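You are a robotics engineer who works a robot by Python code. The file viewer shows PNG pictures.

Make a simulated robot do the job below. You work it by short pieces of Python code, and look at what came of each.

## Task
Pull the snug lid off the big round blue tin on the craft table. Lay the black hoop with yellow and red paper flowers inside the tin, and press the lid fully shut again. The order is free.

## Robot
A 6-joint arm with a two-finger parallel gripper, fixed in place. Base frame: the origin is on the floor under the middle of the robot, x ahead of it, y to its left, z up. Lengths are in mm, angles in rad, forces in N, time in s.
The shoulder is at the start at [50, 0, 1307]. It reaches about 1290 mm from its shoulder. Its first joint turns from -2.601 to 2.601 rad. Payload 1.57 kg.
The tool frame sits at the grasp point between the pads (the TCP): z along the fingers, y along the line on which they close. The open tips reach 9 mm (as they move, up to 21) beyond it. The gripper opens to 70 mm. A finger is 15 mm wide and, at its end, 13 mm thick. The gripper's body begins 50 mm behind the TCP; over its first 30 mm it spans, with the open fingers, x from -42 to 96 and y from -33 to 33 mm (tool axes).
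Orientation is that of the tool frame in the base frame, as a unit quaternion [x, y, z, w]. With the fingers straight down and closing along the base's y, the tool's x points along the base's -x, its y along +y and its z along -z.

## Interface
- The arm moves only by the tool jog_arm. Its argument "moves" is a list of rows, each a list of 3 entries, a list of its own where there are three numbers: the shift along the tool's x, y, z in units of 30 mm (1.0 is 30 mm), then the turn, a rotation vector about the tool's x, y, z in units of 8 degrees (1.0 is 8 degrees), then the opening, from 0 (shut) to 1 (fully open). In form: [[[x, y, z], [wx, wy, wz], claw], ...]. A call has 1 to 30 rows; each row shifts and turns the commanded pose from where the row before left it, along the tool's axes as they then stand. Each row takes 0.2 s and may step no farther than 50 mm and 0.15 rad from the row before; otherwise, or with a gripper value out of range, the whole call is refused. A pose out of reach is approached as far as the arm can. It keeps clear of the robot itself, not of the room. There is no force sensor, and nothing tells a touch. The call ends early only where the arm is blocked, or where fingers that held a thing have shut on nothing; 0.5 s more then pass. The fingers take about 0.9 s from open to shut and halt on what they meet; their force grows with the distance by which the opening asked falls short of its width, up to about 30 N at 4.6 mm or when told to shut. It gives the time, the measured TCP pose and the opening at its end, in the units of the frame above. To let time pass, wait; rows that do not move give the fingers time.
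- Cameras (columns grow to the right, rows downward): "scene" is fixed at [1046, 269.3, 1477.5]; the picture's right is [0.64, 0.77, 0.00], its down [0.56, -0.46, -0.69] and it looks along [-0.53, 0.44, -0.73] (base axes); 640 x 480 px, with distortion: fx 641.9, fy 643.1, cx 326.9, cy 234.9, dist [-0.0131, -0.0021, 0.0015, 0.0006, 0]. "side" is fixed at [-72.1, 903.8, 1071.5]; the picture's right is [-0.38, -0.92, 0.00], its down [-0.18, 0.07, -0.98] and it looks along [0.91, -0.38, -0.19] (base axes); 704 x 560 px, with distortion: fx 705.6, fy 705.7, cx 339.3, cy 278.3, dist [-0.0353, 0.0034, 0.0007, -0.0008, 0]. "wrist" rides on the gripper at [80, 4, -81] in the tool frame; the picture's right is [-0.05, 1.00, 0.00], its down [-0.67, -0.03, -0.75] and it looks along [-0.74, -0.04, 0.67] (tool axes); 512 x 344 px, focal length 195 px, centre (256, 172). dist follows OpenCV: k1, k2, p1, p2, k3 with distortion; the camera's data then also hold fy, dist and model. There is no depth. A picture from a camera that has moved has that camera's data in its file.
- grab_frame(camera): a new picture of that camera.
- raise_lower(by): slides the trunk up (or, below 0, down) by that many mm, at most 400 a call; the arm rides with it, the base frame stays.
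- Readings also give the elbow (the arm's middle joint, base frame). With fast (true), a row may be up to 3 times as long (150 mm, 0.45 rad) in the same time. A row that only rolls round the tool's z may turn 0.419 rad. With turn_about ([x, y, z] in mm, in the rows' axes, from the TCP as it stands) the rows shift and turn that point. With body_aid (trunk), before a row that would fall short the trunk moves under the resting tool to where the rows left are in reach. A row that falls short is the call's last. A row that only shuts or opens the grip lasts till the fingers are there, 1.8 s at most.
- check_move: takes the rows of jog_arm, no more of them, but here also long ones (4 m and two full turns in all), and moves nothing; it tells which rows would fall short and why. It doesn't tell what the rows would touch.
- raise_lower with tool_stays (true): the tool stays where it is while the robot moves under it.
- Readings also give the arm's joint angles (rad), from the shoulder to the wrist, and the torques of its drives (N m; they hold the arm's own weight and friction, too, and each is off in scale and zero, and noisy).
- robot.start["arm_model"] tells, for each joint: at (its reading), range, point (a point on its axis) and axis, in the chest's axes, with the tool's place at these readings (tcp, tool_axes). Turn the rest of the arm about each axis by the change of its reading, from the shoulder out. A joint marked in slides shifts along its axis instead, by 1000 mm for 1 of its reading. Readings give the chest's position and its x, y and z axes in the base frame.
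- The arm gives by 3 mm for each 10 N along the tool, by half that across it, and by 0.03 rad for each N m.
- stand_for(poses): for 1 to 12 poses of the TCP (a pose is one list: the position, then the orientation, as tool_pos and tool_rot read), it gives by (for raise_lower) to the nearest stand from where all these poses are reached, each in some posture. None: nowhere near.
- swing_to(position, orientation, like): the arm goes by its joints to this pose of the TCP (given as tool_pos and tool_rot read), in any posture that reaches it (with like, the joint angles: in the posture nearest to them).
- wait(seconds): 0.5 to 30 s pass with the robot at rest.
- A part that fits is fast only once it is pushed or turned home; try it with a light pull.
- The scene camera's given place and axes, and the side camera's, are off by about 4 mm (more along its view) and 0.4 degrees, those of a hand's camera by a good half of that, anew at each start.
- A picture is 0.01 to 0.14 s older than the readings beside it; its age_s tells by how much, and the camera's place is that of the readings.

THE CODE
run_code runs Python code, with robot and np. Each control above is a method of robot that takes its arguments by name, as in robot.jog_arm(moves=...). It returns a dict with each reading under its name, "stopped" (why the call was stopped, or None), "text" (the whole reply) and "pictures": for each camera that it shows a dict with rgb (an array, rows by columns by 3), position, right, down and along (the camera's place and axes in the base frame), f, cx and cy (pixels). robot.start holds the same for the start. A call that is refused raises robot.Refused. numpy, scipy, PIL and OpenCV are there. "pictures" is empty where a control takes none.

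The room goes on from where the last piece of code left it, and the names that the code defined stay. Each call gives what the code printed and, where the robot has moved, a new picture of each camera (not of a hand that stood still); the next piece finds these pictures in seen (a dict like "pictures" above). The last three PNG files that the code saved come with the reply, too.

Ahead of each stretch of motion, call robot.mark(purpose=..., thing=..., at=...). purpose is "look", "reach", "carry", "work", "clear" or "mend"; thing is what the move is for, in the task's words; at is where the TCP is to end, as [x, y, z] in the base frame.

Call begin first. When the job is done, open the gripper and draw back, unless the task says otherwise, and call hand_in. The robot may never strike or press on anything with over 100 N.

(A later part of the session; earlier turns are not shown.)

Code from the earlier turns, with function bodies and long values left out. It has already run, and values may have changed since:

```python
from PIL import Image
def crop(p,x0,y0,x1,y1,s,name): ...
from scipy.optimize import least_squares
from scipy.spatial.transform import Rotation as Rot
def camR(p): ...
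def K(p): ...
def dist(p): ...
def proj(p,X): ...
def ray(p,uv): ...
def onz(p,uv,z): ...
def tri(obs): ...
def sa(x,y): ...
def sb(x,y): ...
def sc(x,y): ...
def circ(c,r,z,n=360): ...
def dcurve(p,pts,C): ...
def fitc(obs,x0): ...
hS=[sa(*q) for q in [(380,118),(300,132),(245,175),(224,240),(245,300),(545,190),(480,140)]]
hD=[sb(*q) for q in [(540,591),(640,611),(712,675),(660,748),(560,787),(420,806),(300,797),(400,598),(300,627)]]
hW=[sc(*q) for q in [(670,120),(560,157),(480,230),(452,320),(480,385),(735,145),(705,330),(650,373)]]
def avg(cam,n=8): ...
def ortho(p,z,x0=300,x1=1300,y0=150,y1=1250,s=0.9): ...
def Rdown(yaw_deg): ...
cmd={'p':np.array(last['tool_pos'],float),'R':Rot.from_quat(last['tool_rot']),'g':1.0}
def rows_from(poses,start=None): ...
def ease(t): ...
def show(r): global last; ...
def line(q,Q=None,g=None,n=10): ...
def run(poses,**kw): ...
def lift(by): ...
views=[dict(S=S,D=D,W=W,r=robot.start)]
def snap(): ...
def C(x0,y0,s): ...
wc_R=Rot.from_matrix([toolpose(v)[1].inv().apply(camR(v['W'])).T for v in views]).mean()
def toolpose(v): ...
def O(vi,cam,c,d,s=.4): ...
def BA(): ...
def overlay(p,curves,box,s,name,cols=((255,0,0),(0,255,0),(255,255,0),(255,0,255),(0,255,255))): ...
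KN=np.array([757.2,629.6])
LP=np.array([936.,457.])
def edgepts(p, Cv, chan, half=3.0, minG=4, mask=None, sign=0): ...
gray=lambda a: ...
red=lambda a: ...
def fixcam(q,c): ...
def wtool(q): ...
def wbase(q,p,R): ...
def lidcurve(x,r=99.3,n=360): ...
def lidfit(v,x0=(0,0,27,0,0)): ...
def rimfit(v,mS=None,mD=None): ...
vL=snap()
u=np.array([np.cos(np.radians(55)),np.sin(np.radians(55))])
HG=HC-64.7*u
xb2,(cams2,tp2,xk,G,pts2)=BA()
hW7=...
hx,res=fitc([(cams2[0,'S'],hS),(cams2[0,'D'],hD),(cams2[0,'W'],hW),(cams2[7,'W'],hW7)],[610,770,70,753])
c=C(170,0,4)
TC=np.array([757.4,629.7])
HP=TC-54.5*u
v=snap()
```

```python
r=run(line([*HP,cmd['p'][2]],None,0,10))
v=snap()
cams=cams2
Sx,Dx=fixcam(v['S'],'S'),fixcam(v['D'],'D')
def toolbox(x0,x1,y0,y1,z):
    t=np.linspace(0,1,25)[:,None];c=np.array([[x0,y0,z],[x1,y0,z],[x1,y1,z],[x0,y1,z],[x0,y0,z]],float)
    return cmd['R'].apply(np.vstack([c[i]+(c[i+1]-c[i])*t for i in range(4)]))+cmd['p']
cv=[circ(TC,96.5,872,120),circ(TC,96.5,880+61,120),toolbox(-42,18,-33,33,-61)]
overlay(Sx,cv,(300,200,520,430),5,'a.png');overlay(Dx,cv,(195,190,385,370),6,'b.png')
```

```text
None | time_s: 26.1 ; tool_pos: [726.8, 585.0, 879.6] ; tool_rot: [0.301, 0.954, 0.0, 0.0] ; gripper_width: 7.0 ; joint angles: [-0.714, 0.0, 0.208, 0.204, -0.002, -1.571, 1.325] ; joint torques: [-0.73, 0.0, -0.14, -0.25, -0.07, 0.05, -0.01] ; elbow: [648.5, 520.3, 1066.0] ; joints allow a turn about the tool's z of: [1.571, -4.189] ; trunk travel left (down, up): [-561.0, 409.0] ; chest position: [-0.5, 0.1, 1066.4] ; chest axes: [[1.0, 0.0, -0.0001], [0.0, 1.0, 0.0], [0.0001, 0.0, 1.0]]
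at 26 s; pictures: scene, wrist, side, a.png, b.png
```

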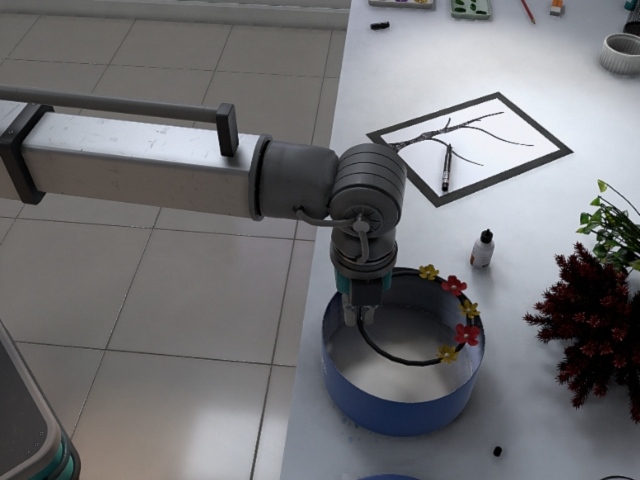

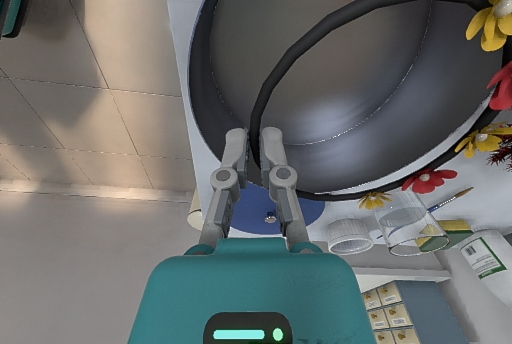

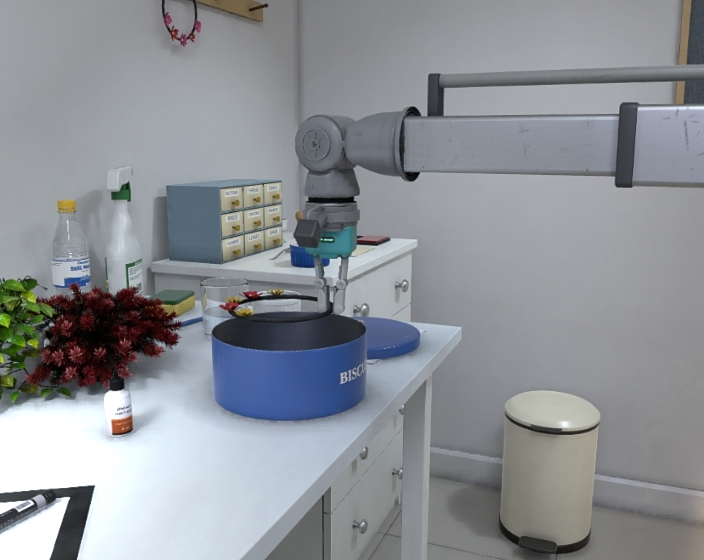

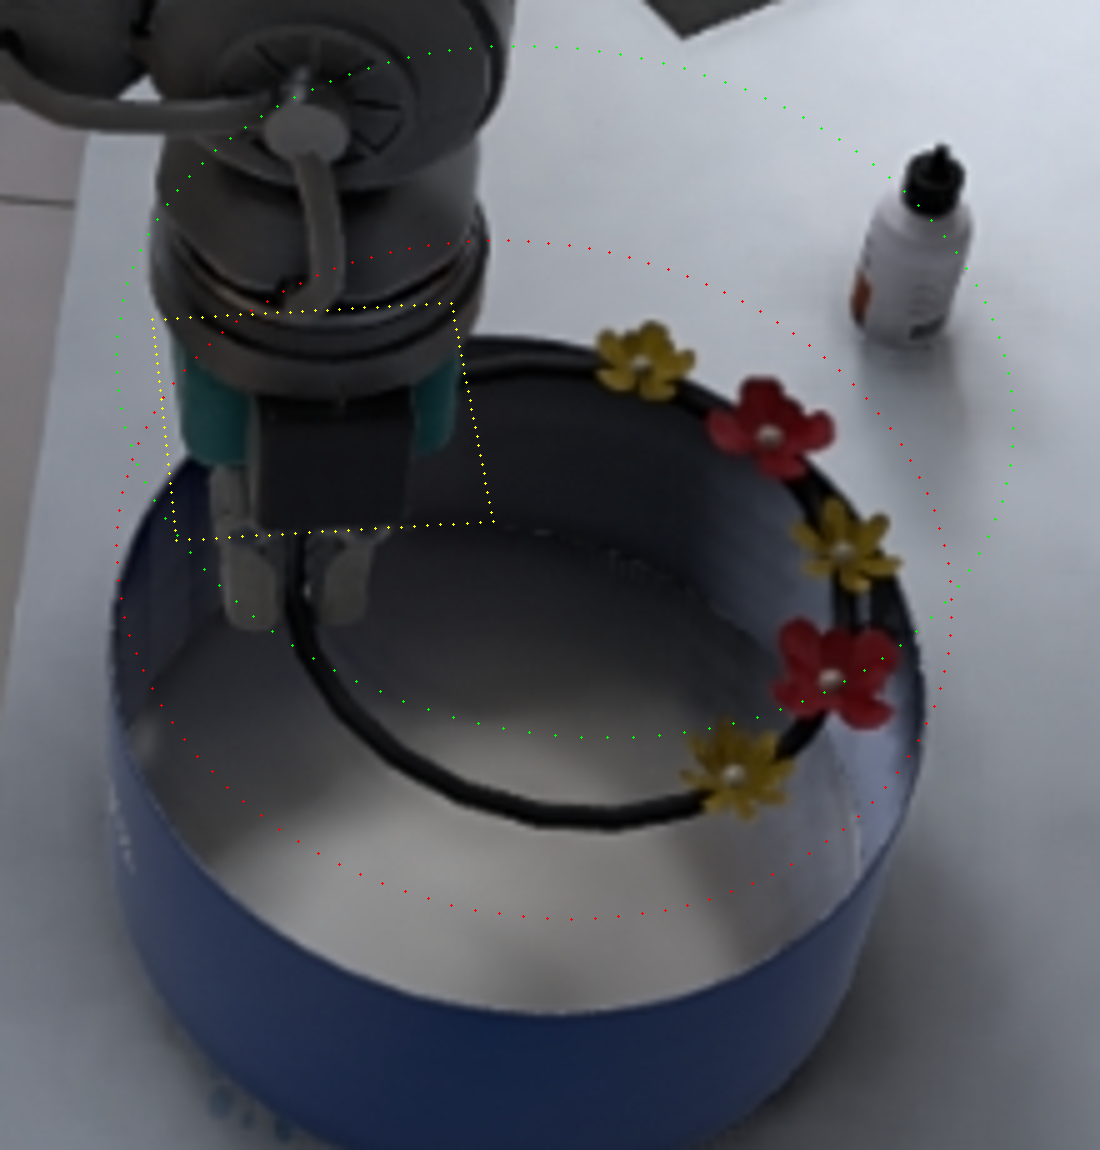

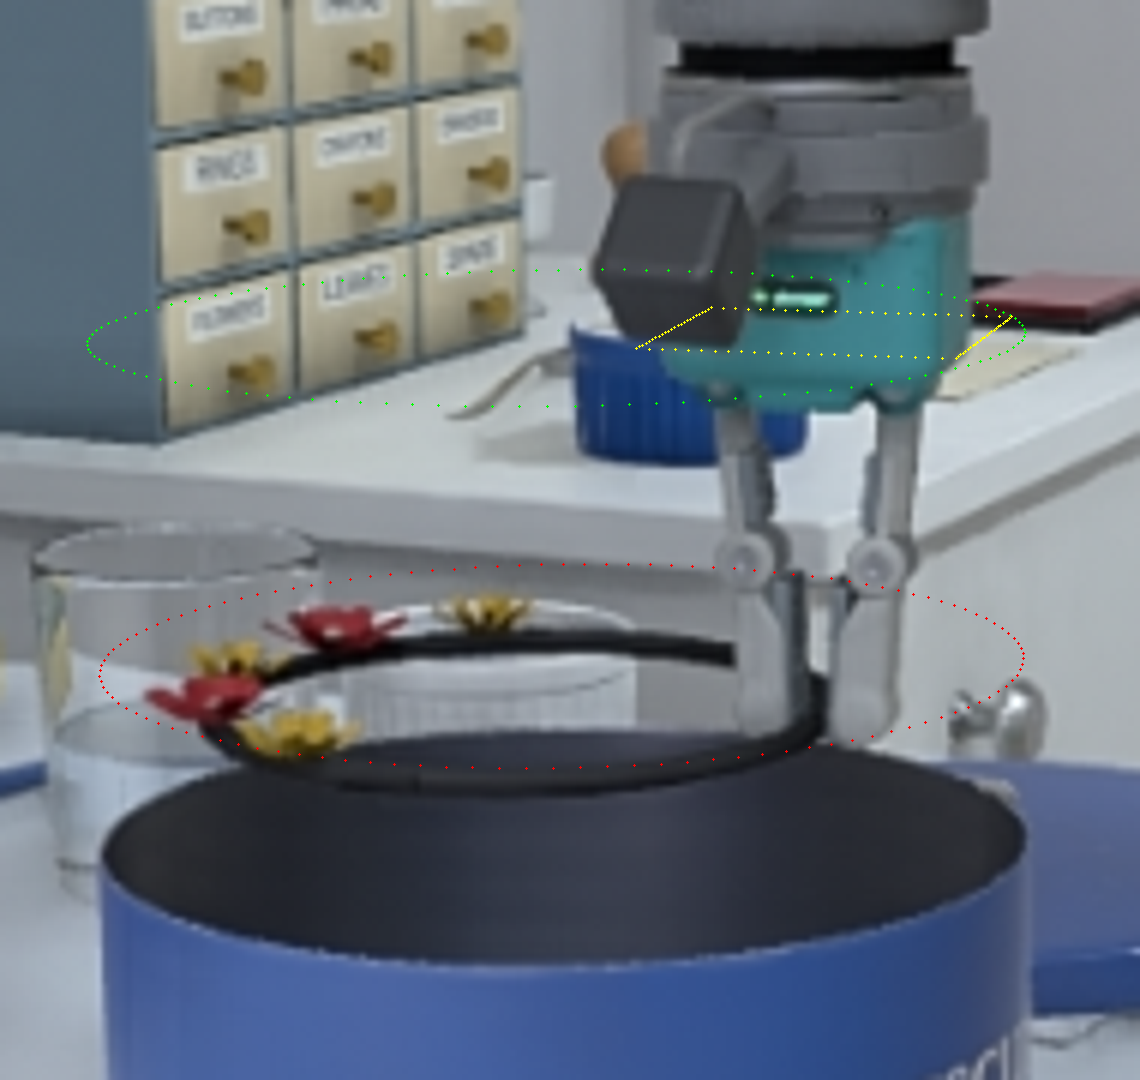

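```python
e=xb2[12:18];M=(wc_R*Rot.from_rotvec(e[3:])).as_matrix()
Wx=wbase(v['W'],cmd['p'],cmd['R'])
for z in(749,751,753):print(z,[round(np.linalg.norm(onz(Wx,q,z)[:2]-TC),1) for q in[(300,145),(350,130),(400,82),(425,35),(211,60)]])
lift(-108)
v=snap()
crop(v['S'],290,230,510,450,4,'a.png');crop(v['D'],195,260,395,430,5,'b.png')
```

```text
749 [np.float64(102.4), np.float64(102.1), np.float64(98.7), np.float64(99.9), np.float64(96.7)]
751 [np.float64(100.7), np.float64(100.3), np.float64(97.1), np.float64(98.6), np.float64(96.3)]
753 [np.float64(98.9), np.float64(98.4), np.float64(95.5), np.float64(97.3), np.float64(95.9)]
None | time_s: 27.7 ; tool_pos: [724.8, 583.9, 773.9] ; tool_rot: [0.301, 0.953, 0.002, 0.001] ; gripper_width: 7.0 ; joint angles: [-0.714, 0.0, 0.209, 0.206, -0.002, -1.571, 1.325] ; joint torques: [0.08, 0.01, -0.04, -0.31, 0.06, -0.17, 0.0] ; elbow: [649.1, 520.6, 959.9] ; trunk travel left (down, up): [-453.0, 517.0] ; chest position: [-1.7, -1.3, 957.7] ; chest axes: [[1.0, 0.0, 0.0022], [0.0, 1.0, 0.0016], [-0.0022, -0.0016, 1.0]]
at 28 s; pictures: scene, wrist, side, a.png, b.png
```

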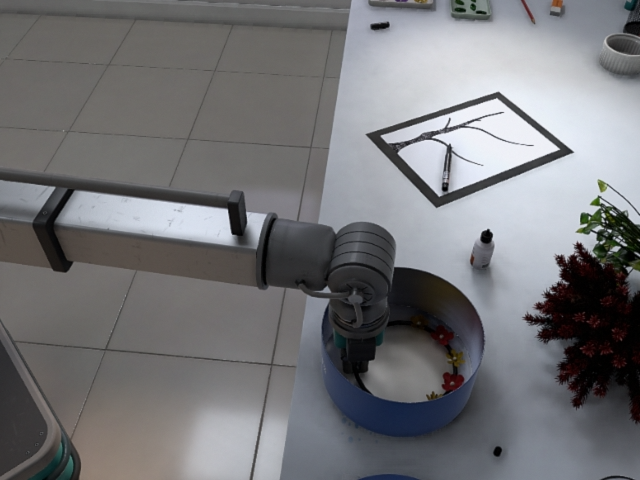

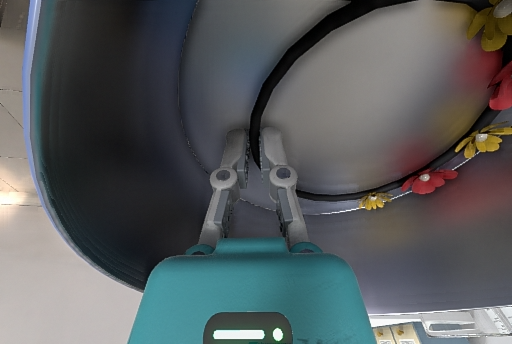

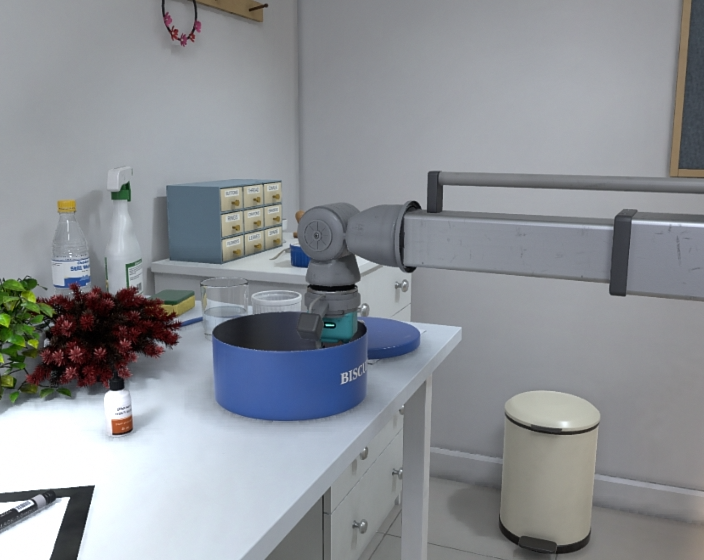

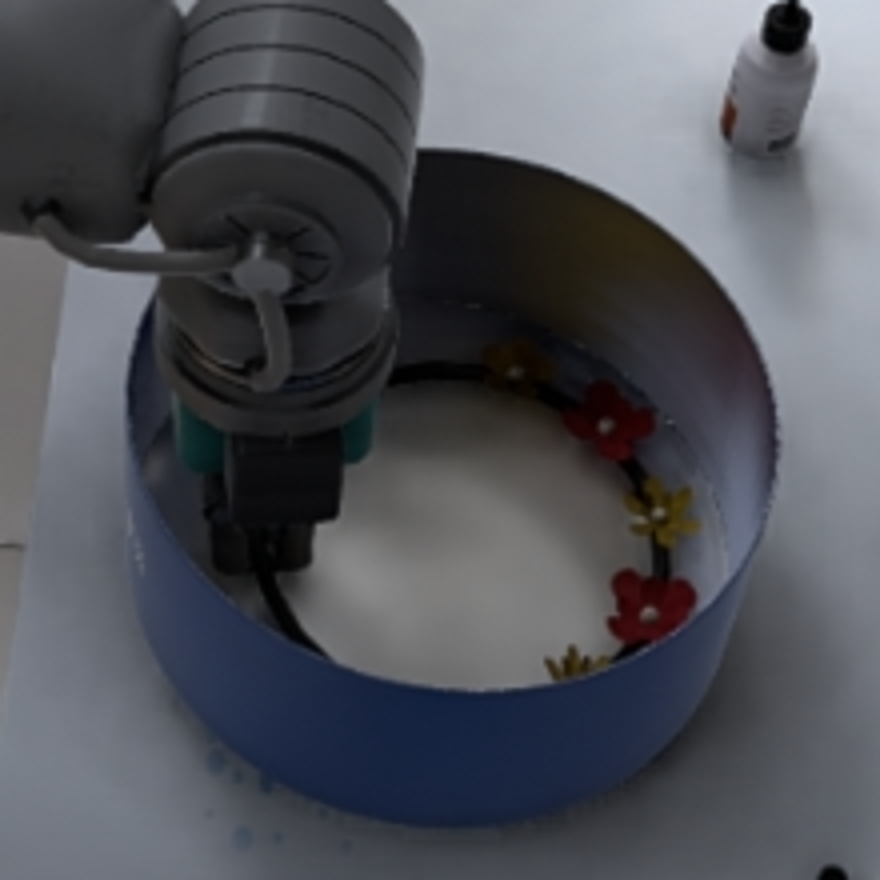

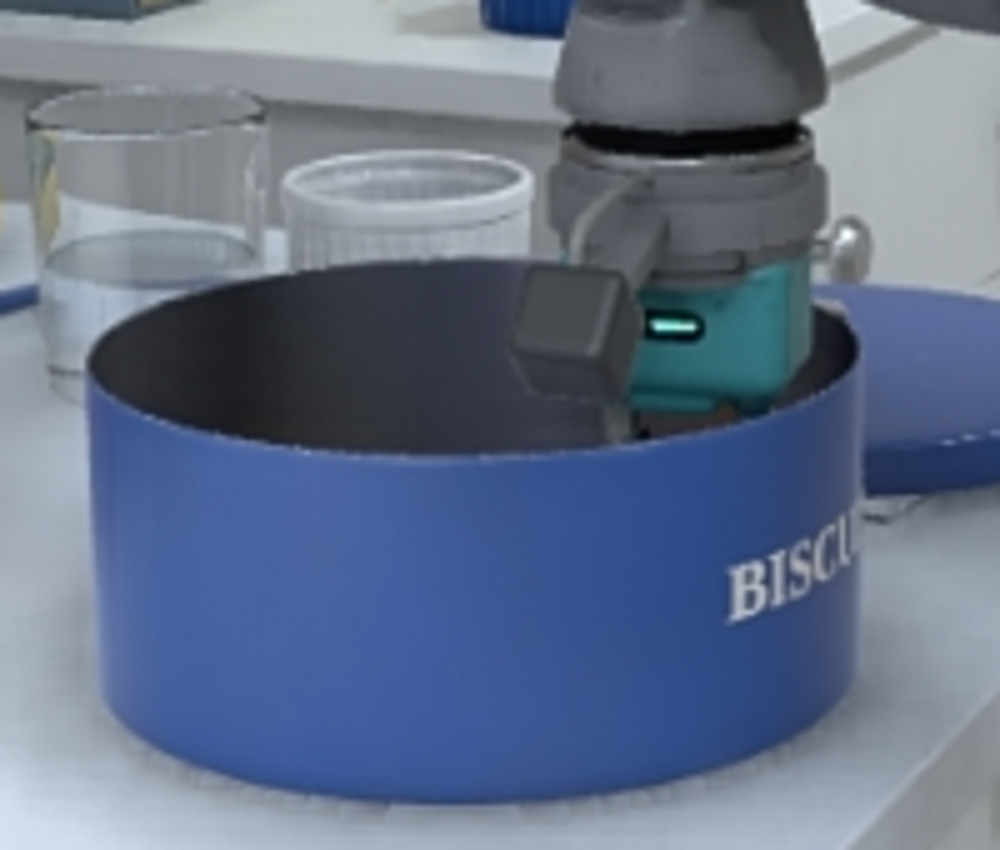

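```python
robot.mark(purpose='clear',thing='black hoop with yellow and red paper flowers',at=[*HP,872])
run([(cmd['p'],cmd['R'],.33)])
lift(100)
v=snap()
print(cmd['p'])
print('lid seen from above at release',lidfit(vL,(0,0,106,0,0)))
```

```text
None | time_s: 29.4 ; tool_pos: [725.2, 584.0, 774.2] ; tool_rot: [0.302, 0.953, -0.001, 0.001] ; gripper_width: 20.0 ; joint angles: [-0.714, 0.0, 0.209, 0.206, -0.002, -1.573, 1.326] ; joint torques: [-0.25, 0.01, -0.19, -0.09, 0.12, 0.05, 0.0] ; elbow: [649.1, 520.6, 959.9] ; joints allow a turn about the tool's z of: [1.571, -4.189] ; trunk travel left (down, up): [-453.0, 517.0] ; chest position: [-0.9, 0.5, 958.1] ; chest axes: [[1.0, 0.0, 0.0013], [0.0, 1.0, 0.001], [-0.0013, -0.001, 1.0]]
None | time_s: 31.1 ; tool_pos: [725.6, 583.9, 870.6] ; tool_rot: [0.302, 0.953, -0.001, 0.0] ; gripper_width: 23.1 ; joint angles: [-0.714, 0.0, 0.208, 0.204, -0.002, -1.573, 1.325] ; joint torques: [0.04, 0.02, 0.13, 0.19, 0.02, -0.04, 0.0] ; elbow: [648.9, 519.7, 1058.2] ; trunk travel left (down, up): [-553.0, 417.0] ; chest position: [-0.1, 0.8, 1058.2] ; chest axes: [[1.0, 0.0, -0.0002], [0.0, 1.0, -0.0001], [0.0002, 0.0001, 1.0]]
[726.14  585.056 871.6  ]
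lid seen from above at release (array([ -0.111,  -1.216, 105.896,   0.004,   0.001]), 117, np.float64(0.03406019089124627))
at 31 s; pictures: scene, wrist, side
```

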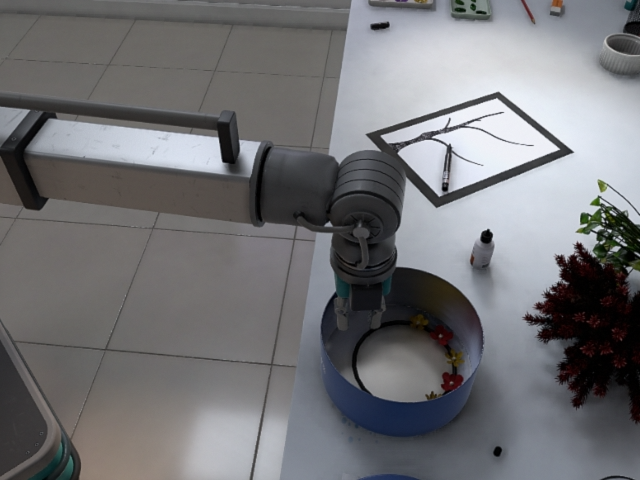

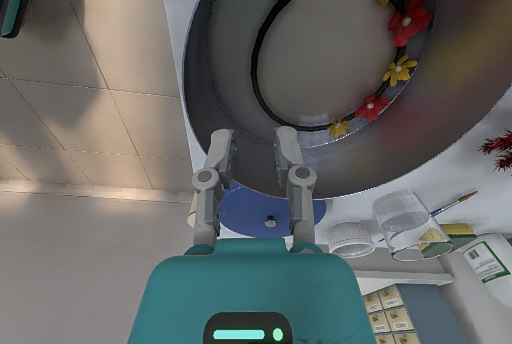

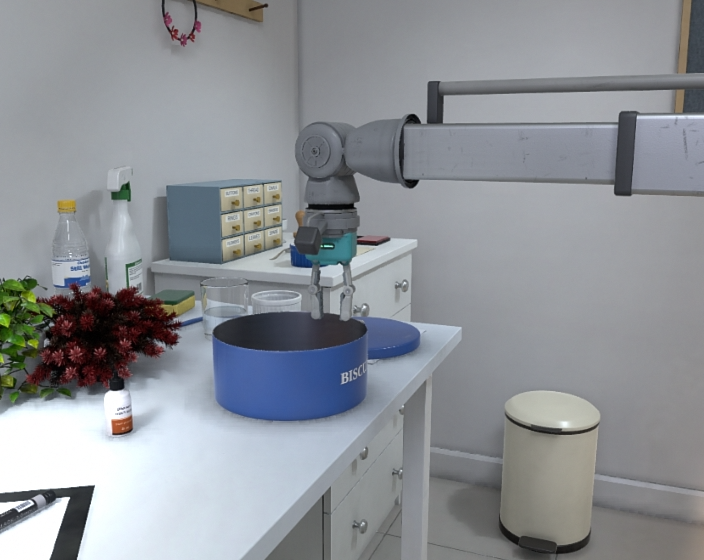

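```python
robot.mark(purpose='reach',thing='lid of the blue tin',at=[*LP,791])
r=run(line([*LP,cmd['p'][2]],None,.58,10))
lift(791-cmd['p'][2])
v=snap()
for i in(3,4,5,len(views)-1):print(i,lidfit(views[i]))
print('rim before',rimfit(views[5]));print('rim now',rimfit(v))
```

```text
None | time_s: 33.3 ; tool_pos: [934.1, 456.4, 871.6] ; tool_rot: [0.301, 0.954, -0.003, 0.0] ; gripper_width: 40.4 ; joint angles: [-0.476, 0.0, 0.26, 0.257, -0.003, -1.574, 1.087] ; joint torques: [0.26, 0.02, -0.12, -0.24, -0.04, 0.08, -0.03] ; elbow: [846.0, 411.0, 1059.1] ; joints allow a turn about the tool's z of: [1.92, -4.014] ; trunk travel left (down, up): [-553.0, 417.0] ; chest position: [-0.1, 0.7, 1058.3] ; chest axes: [[1.0, 0.0, -0.0002], [0.0, 1.0, 0.0], [0.0002, 0.0, 1.0]]
None | time_s: 34.8 ; tool_pos: [935.2, 456.1, 790.6] ; tool_rot: [0.301, 0.954, -0.003, 0.001] ; gripper_width: 40.4 ; joint angles: [-0.476, 0.0, 0.26, 0.257, -0.003, -1.574, 1.089] ; joint torques: [0.02, 0.01, -0.25, 0.01, 0.01, -0.01, 0.0] ; elbow: [846.7, 413.6, 979.4] ; trunk travel left (down, up): [-472.0, 498.0] ; chest position: [1.0, 0.1, 979.1] ; chest axes: [[1.0, 0.0, -0.0001], [0.0, 1.0, -0.0001], [0.0001, 0.0001, 1.0]]
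3 (array([-0.174,  0.446, 25.115,  0.006, -0.005]), 138, np.float64(0.04186974139835395))
4 (array([-0.149,  0.456, 25.147,  0.006, -0.006]), 138, np.float64(0.0551397347528822))
5 (array([-0.021,  0.127, 24.377,  0.004, -0.006]), 139, np.float64(0.041929290970524405))
13 (array([ 0.27 , -0.849, 24.237, -0.001, -0.003]), 136, np.float64(0.03916668220814945))
rim before (array([757.479, 629.451,  97.438, 833.487]), 167, 180, np.float64(0.24522872553270517))
rim now (array([756.271, 628.645,  97.417, 833.509]), 164, 180, np.float64(0.2554811051896952))
at 35 s; pictures: scene, wrist, side
```

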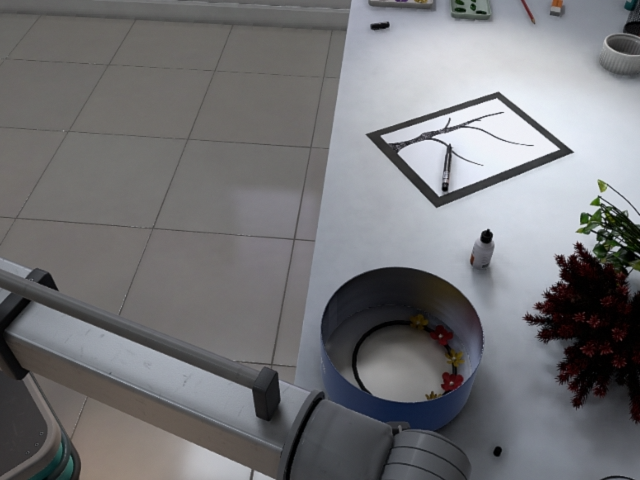

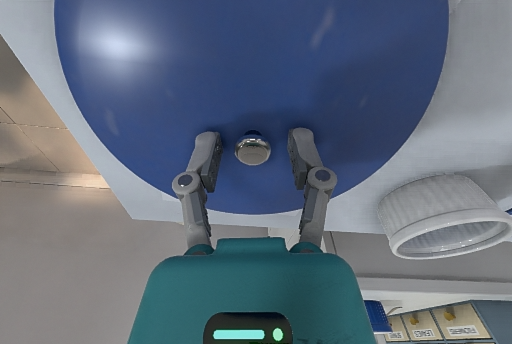

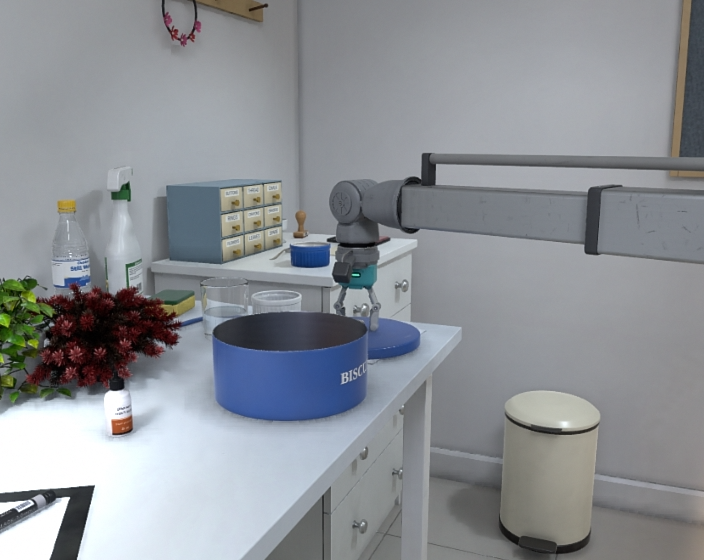

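```python
run([(cmd['p'],cmd['R'],0)])
K2=KN+[-1.2,-.8]
robot.mark(purpose='carry',thing='lid of the blue tin',at=[*K2,860])
lift(99.5)
r=run(line([*K2,cmd['p'][2]],None,0,12))
v=snap()
for i in(4,len(views)-1):print(i,lidfit(views[i]))
# silhouette of the lid in both fixed cameras
def lidsil(v,z,c0=(757,629.5)):
    Sx,Dx=fixcam(v['S'],'S'),fixcam(v['D'],'D');x=np.array([*c0,z,0,0.])
    cS=proj(Sx,x[:3])[0];cD=proj(Dx,x[:3])[0]
    blue=lambda a:a[...,2]-a[...,0]
    ES=edgepts(Sx,lidcurve(x,n=240),red,3,20,lambda q:q[1]<cS[1]+5 and abs(q[0]-cS[0]-8)>42)
    ED=edgepts(Dx,lidcurve(x,n=240),red,3,20,lambda q:q[1]<cD[1]+3 and abs(q[0]-cD[0])>24)
    r=least_squares(lambda y:np.r_[dcurve(Sx,ES,circ(y[:2],y[3],y[2])),dcurve(Dx,ED,circ(y[:2],y[3],y[2]))],[*x[:3],99.3],loss='soft_l1',f_scale=.3)
    return r.x,len(ES),len(ED),np.median(np.abs(r.fun))
print('closed, start',lidsil(views[0],835));print('closed, gripped',lidsil(views[3],835));print('lifted',lidsil(views[4],865));print('now',lidsil(v,865.5))
crop(v['D'],190,250,390,430,5,'b.png')
crop(v['S'],300,220,520,450,4,'a.png')
```

```text
None | time_s: 35.7 ; tool_pos: [935.3, 456.2, 790.7] ; tool_rot: [0.301, 0.954, -0.003, 0.001] ; gripper_width: 20.7 ; joint angles: [-0.476, 0.0, 0.26, 0.257, -0.003, -1.574, 1.089] ; joint torques: [0.06, 0.01, 0.06, 0.31, -0.02, -0.05, 0.0] ; elbow: [847.3, 411.0, 975.8] ; joints allow a turn about the tool's z of: [1.92, -4.014] ; trunk travel left (down, up): [-472.0, 498.0] ; chest position: [1.0, -0.0, 979.1] ; chest axes: [[1.0, 0.0, -0.0001], [0.0, 1.0, 0.0], [0.0001, 0.0, 1.0]]
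the held thing left the tool; the commanded pose is now the measured one | time_s: 37.7 ; tool_pos: [935.7, 455.9, 890.4] ; tool_rot: [0.301, 0.954, -0.003, 0.001] ; gripper_width: 0.0 ; joint angles: [-0.476, 0.0, 0.26, 0.257, -0.003, -1.574, 1.089] ; joint torques: [-0.12, -0.01, 0.03, -0.04, 0.01, -0.04, 0.0] ; elbow: [846.0, 414.3, 1077.3] ; trunk travel left (down, up): [-573.0, 397.0] ; chest position: [0.3, -0.0, 1076.7] ; chest axes: [[1.0, 0.0, -0.0002], [0.0, 1.0, -0.0001], [0.0002, 0.0001, 1.0]] ; stopped: the held thing left the tool; the commanded pose is now the measured one
None | time_s: 40.4 ; tool_pos: [753.9, 629.5, 889.9] ; tool_rot: [0.3, 0.954, -0.003, 0.001] ; gripper_width: 0.0 ; joint angles: [-0.73, 0.0, 0.234, 0.23, -0.003, -1.574, 1.34] ; joint torques: [-0.47, 0.04, -0.7, -0.55, 0.09, -0.02, 0.05] ; elbow: [680.1, 561.8, 1076.6] ; joints allow a turn about the tool's z of: [0.0, 0.0] ; trunk travel left (down, up): [-573.0, 397.0] ; chest position: [0.3, 0.1, 1076.5] ; chest axes: [[1.0, 0.0, -0.0002], [0.0, 1.0, -0.0002], [0.0002, 0.0002, 1.0]]
4 (array([-0.149,  0.456, 25.147,  0.006, -0.006]), 138, np.float64(0.0551397347528822))
14 (array([-5.766, 44.443,  8.474,  0.216,  0.299]), 27, np.float64(0.8024910184680918))
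closed, start (array([756.778, 629.886, 835.245,  99.145]), 80, 101, np.float64(0.140245266670416))
closed, gripped (array([756.801, 629.973, 835.204,  99.215]), 80, 101, np.float64(0.15026345697922147))
lifted (array([756.963, 629.155, 865.34 ,  99.527]), 80, 81, np.float64(0.15548592729939922))
now (array([759.358, 622.932, 864.321,  93.222]), 2, 23, np.float64(0.5443451140729889))
at 40 s; pictures: scene, wrist, side, b.png, a.png
```

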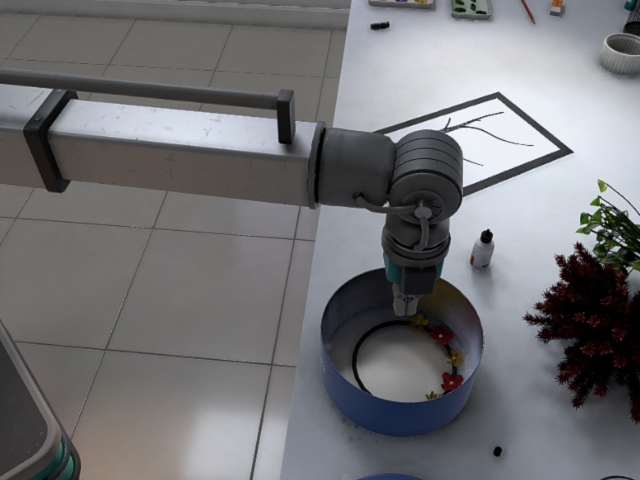

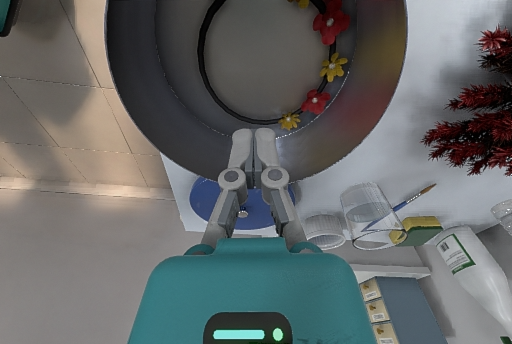

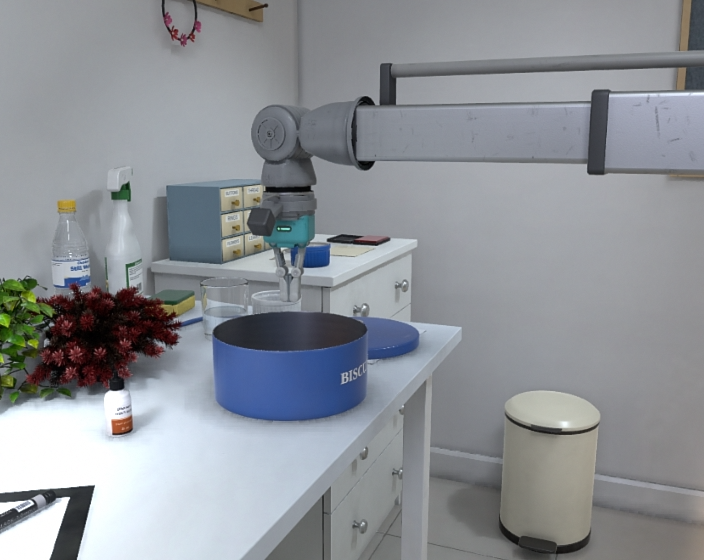

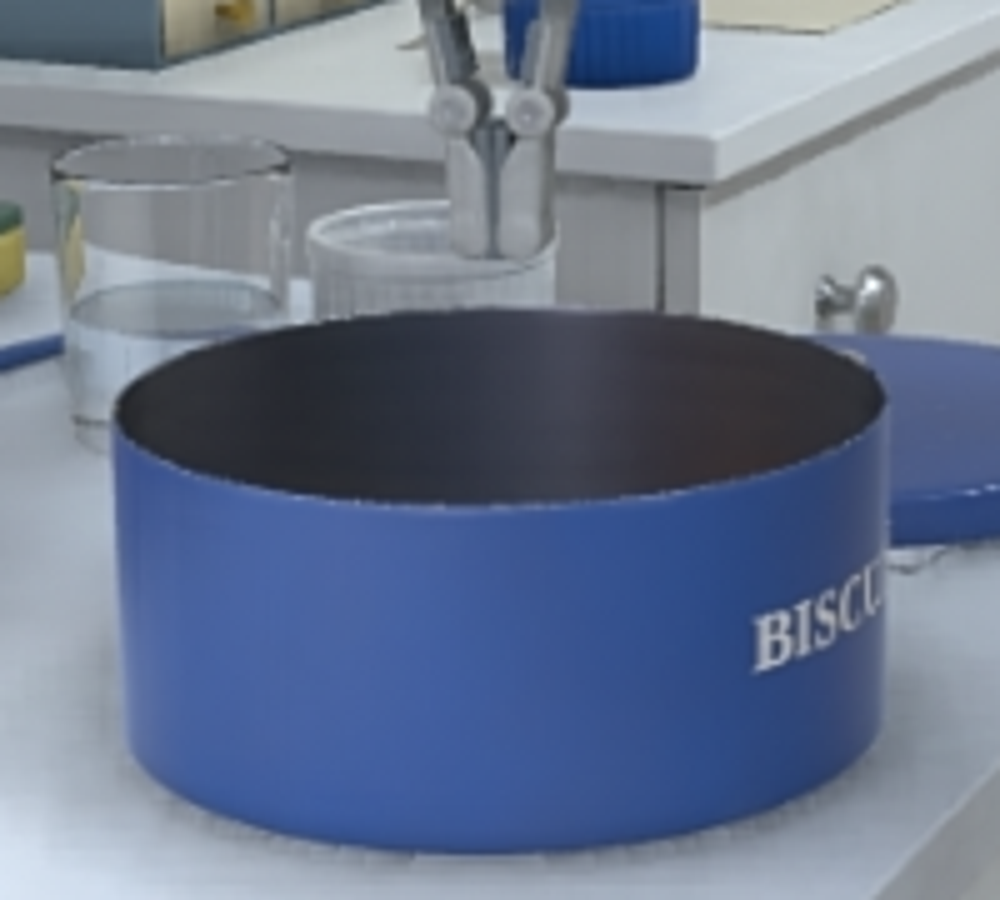

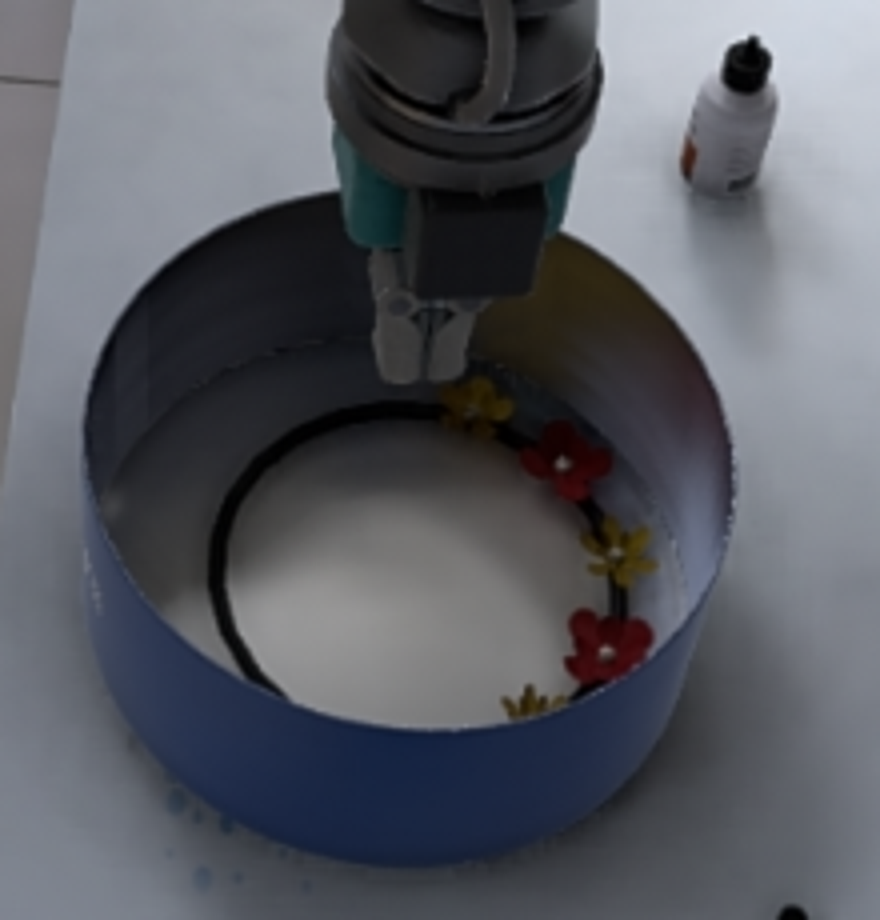

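```python
def pair(a,b,box,s,name):
    A=Image.fromarray(a['rgb']).crop(box);B=Image.fromarray(b['rgb']).crop(box);w,h=A.size
    im=Image.new('RGB',(w*s,2*h*s));im.paste(A.resize((w*s,h*s),Image.BICUBIC),(0,0));im.paste(B.resize((w*s,h*s),Image.BICUBIC),(0,h*s));im.save(name)
pair(views[12]['D'],v['D'],(320,305,470,375),8,'a.png')
pair(views[2]['W'],v['W'],(150,150,450,260),5,'b.png')
pair(views[12]['S'],v['S'],(320,440,520,480),6,'c.png')
def rimtool(v,z0=57):
    p=wtool(v['W']);x=np.array([0,0,z0,0,0.])
    for half in(5,2.5):
        E=edgepts(p,lidcurve(x,97.4,240),red,half,15,lambda q:not(185<q[0]<300))
        r=least_squares(lambda x:dcurve(p,E,lidcurve(x,97.4)),x,loss='soft_l1',f_scale=.3,x_scale=[1,1,1,.01,.01]);x=r.x
    return x,len(E),np.median(np.abs(r.fun))
print(rimtool(v)); print(lidfit(views[2],(0,0,57,0,0)))
for dz in(-2,-1,0,1,2):
    print(dz,robot.check_move(moves=[[[0,0,dz/30],[0,0,0],0]])['text'])
```

```text
(array([-0.472,  1.101, 56.831,  0.003,  0.01 ]), 118, np.float64(0.09048052566847857))
(array([ 1.474,  2.35 , 57.127,  0.006, -0.007]), 127, np.float64(0.03757531091101177))
-2 every row is in reach
-1 every row is in reach
0 every row is in reach
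1 every row is in reach
2 would fall short: row 1 (row 1: the arm can't take that pose from this posture; short by 3.0 mm and 0.0 rad; no clear posture reaches the last pose from here; with body_aid the robot looks for a place from which the rows are in reach)
at 40 s; pictures: scene, wrist, side, a.png, b.png, c.png
```

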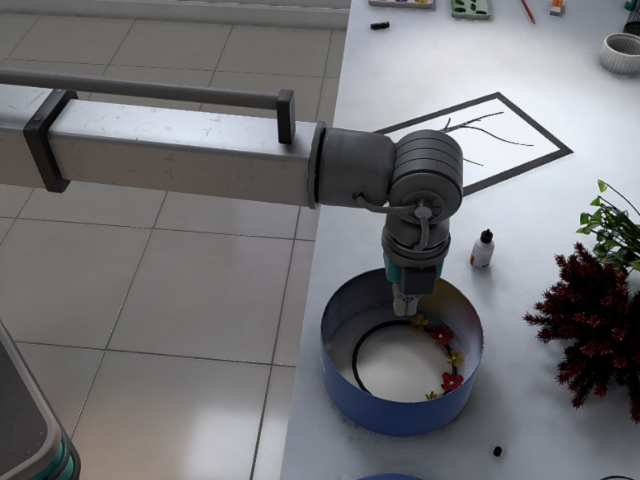

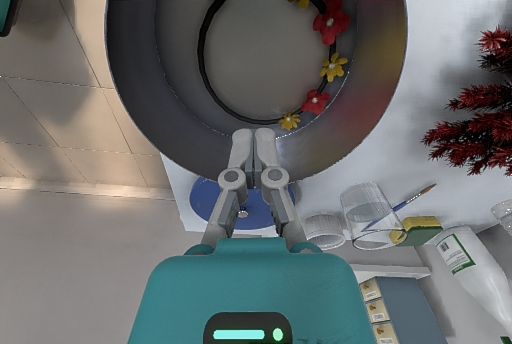

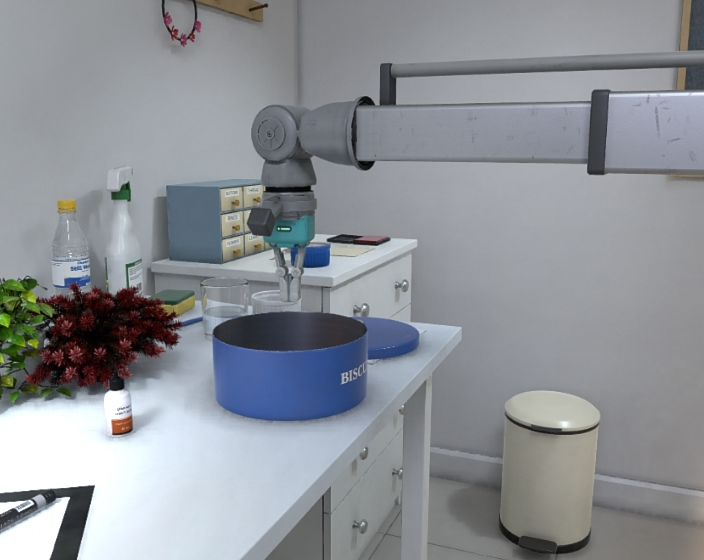

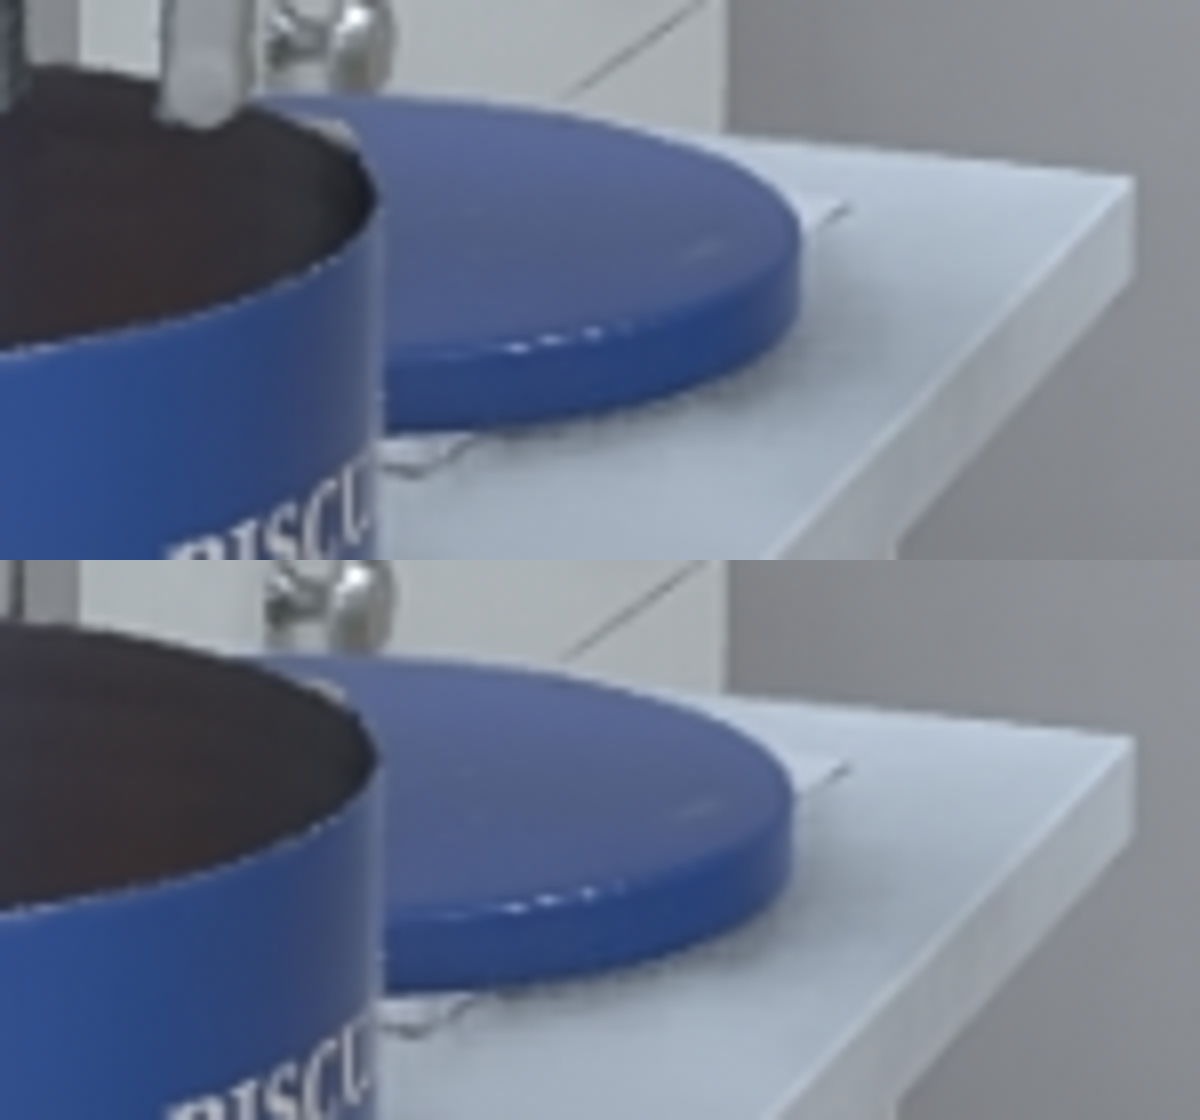

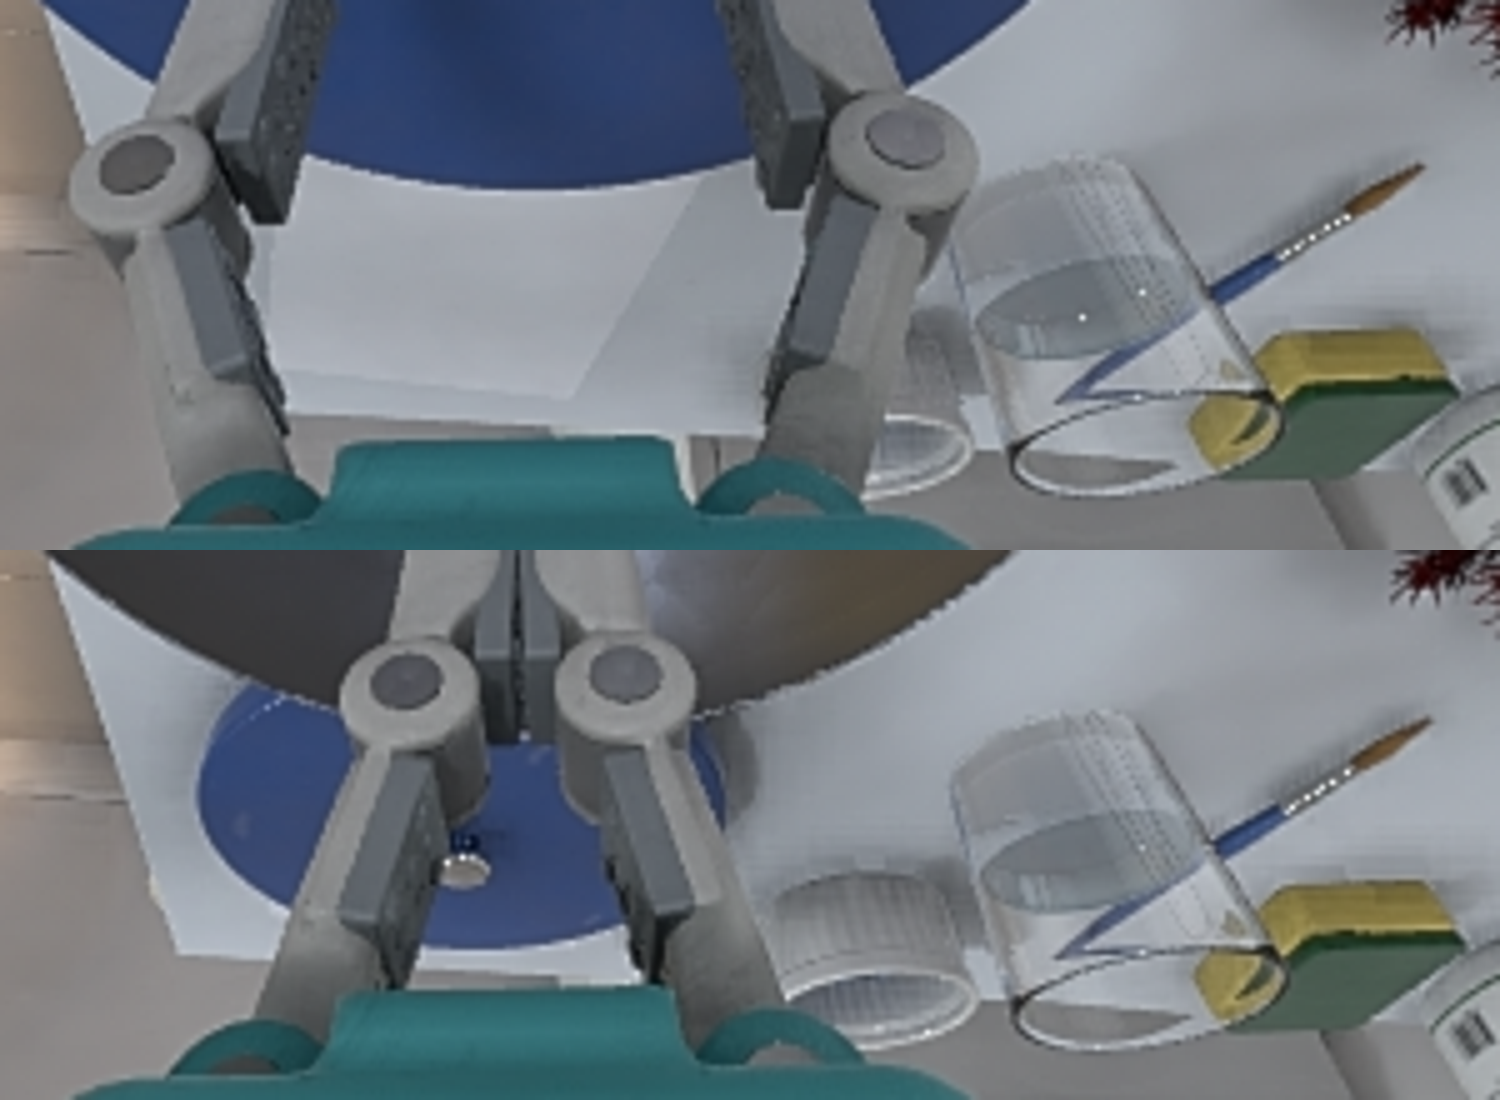

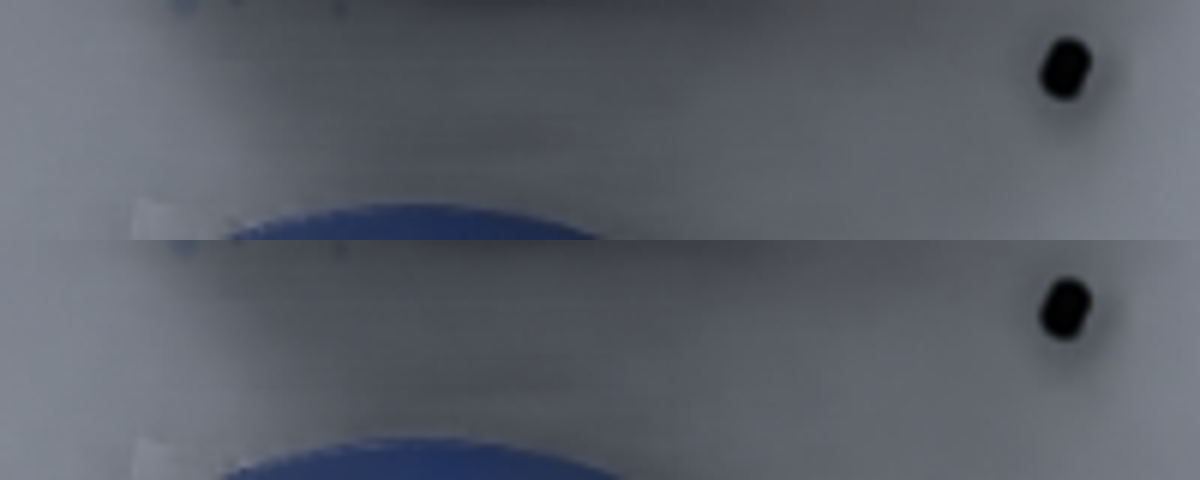

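```python
vRim=v
robot.mark(purpose='mend',thing='lid of the blue tin',at=[936,458.5,791])
z=cmd['p'][2]
cmd['R']=Rot.from_quat([0.3007,0.9537,-0.003,0.001]);cmd['p']=cmd['p']+[0,0,-.7]
r=run(line([936,458.5,z],Rdown(-35),.6,10))
if r['stopped'] is None and 'out of reach' not in r['text']:
    lift(791-z)
    v=snap();print(lidfit(v))
    crop(v['W'],170,80,340,250,5,'c.png')
```

```text
None | time_s: 43.0 ; tool_pos: [935.5, 457.1, 891.5] ; tool_rot: [0.301, 0.954, 0.002, -0.001] ; gripper_width: 40.7 ; joint angles: [-0.476, 0.0, 0.26, 0.257, 0.003, -1.571, 1.086] ; joint torques: [-0.47, 0.02, -0.24, -0.29, -0.07, 0.03, 0.05] ; elbow: [846.7, 412.1, 1077.2] ; joints allow a turn about the tool's z of: [1.92, -4.014] ; trunk travel left (down, up): [-573.0, 397.0] ; chest position: [0.3, -0.0, 1077.2] ; chest axes: [[1.0, 0.0, -0.0002], [0.0, 1.0, -0.0001], [0.0002, 0.0001, 1.0]]
None | time_s: 44.6 ; tool_pos: [935.5, 457.7, 791.0] ; tool_rot: [0.301, 0.954, 0.002, -0.001] ; gripper_width: 40.7 ; joint angles: [-0.476, 0.0, 0.26, 0.257, 0.003, -1.571, 1.087] ; joint torques: [0.54, -0.01, 0.14, -0.02, 0.03, 0.0, 0.0] ; elbow: [847.7, 413.0, 976.8] ; trunk travel left (down, up): [-473.0, 497.0] ; chest position: [-0.4, -0.7, 977.7] ; chest axes: [[1.0, 0.0, 0.0], [0.0, 1.0, 0.0], [0.0, 0.0, 1.0]]
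(array([ 0.386, -0.184, 24.744,  0.005, -0.006]), 134, np.float64(0.03694966102970936))
at 45 s; pictures: scene, wrist, side, c.png
```

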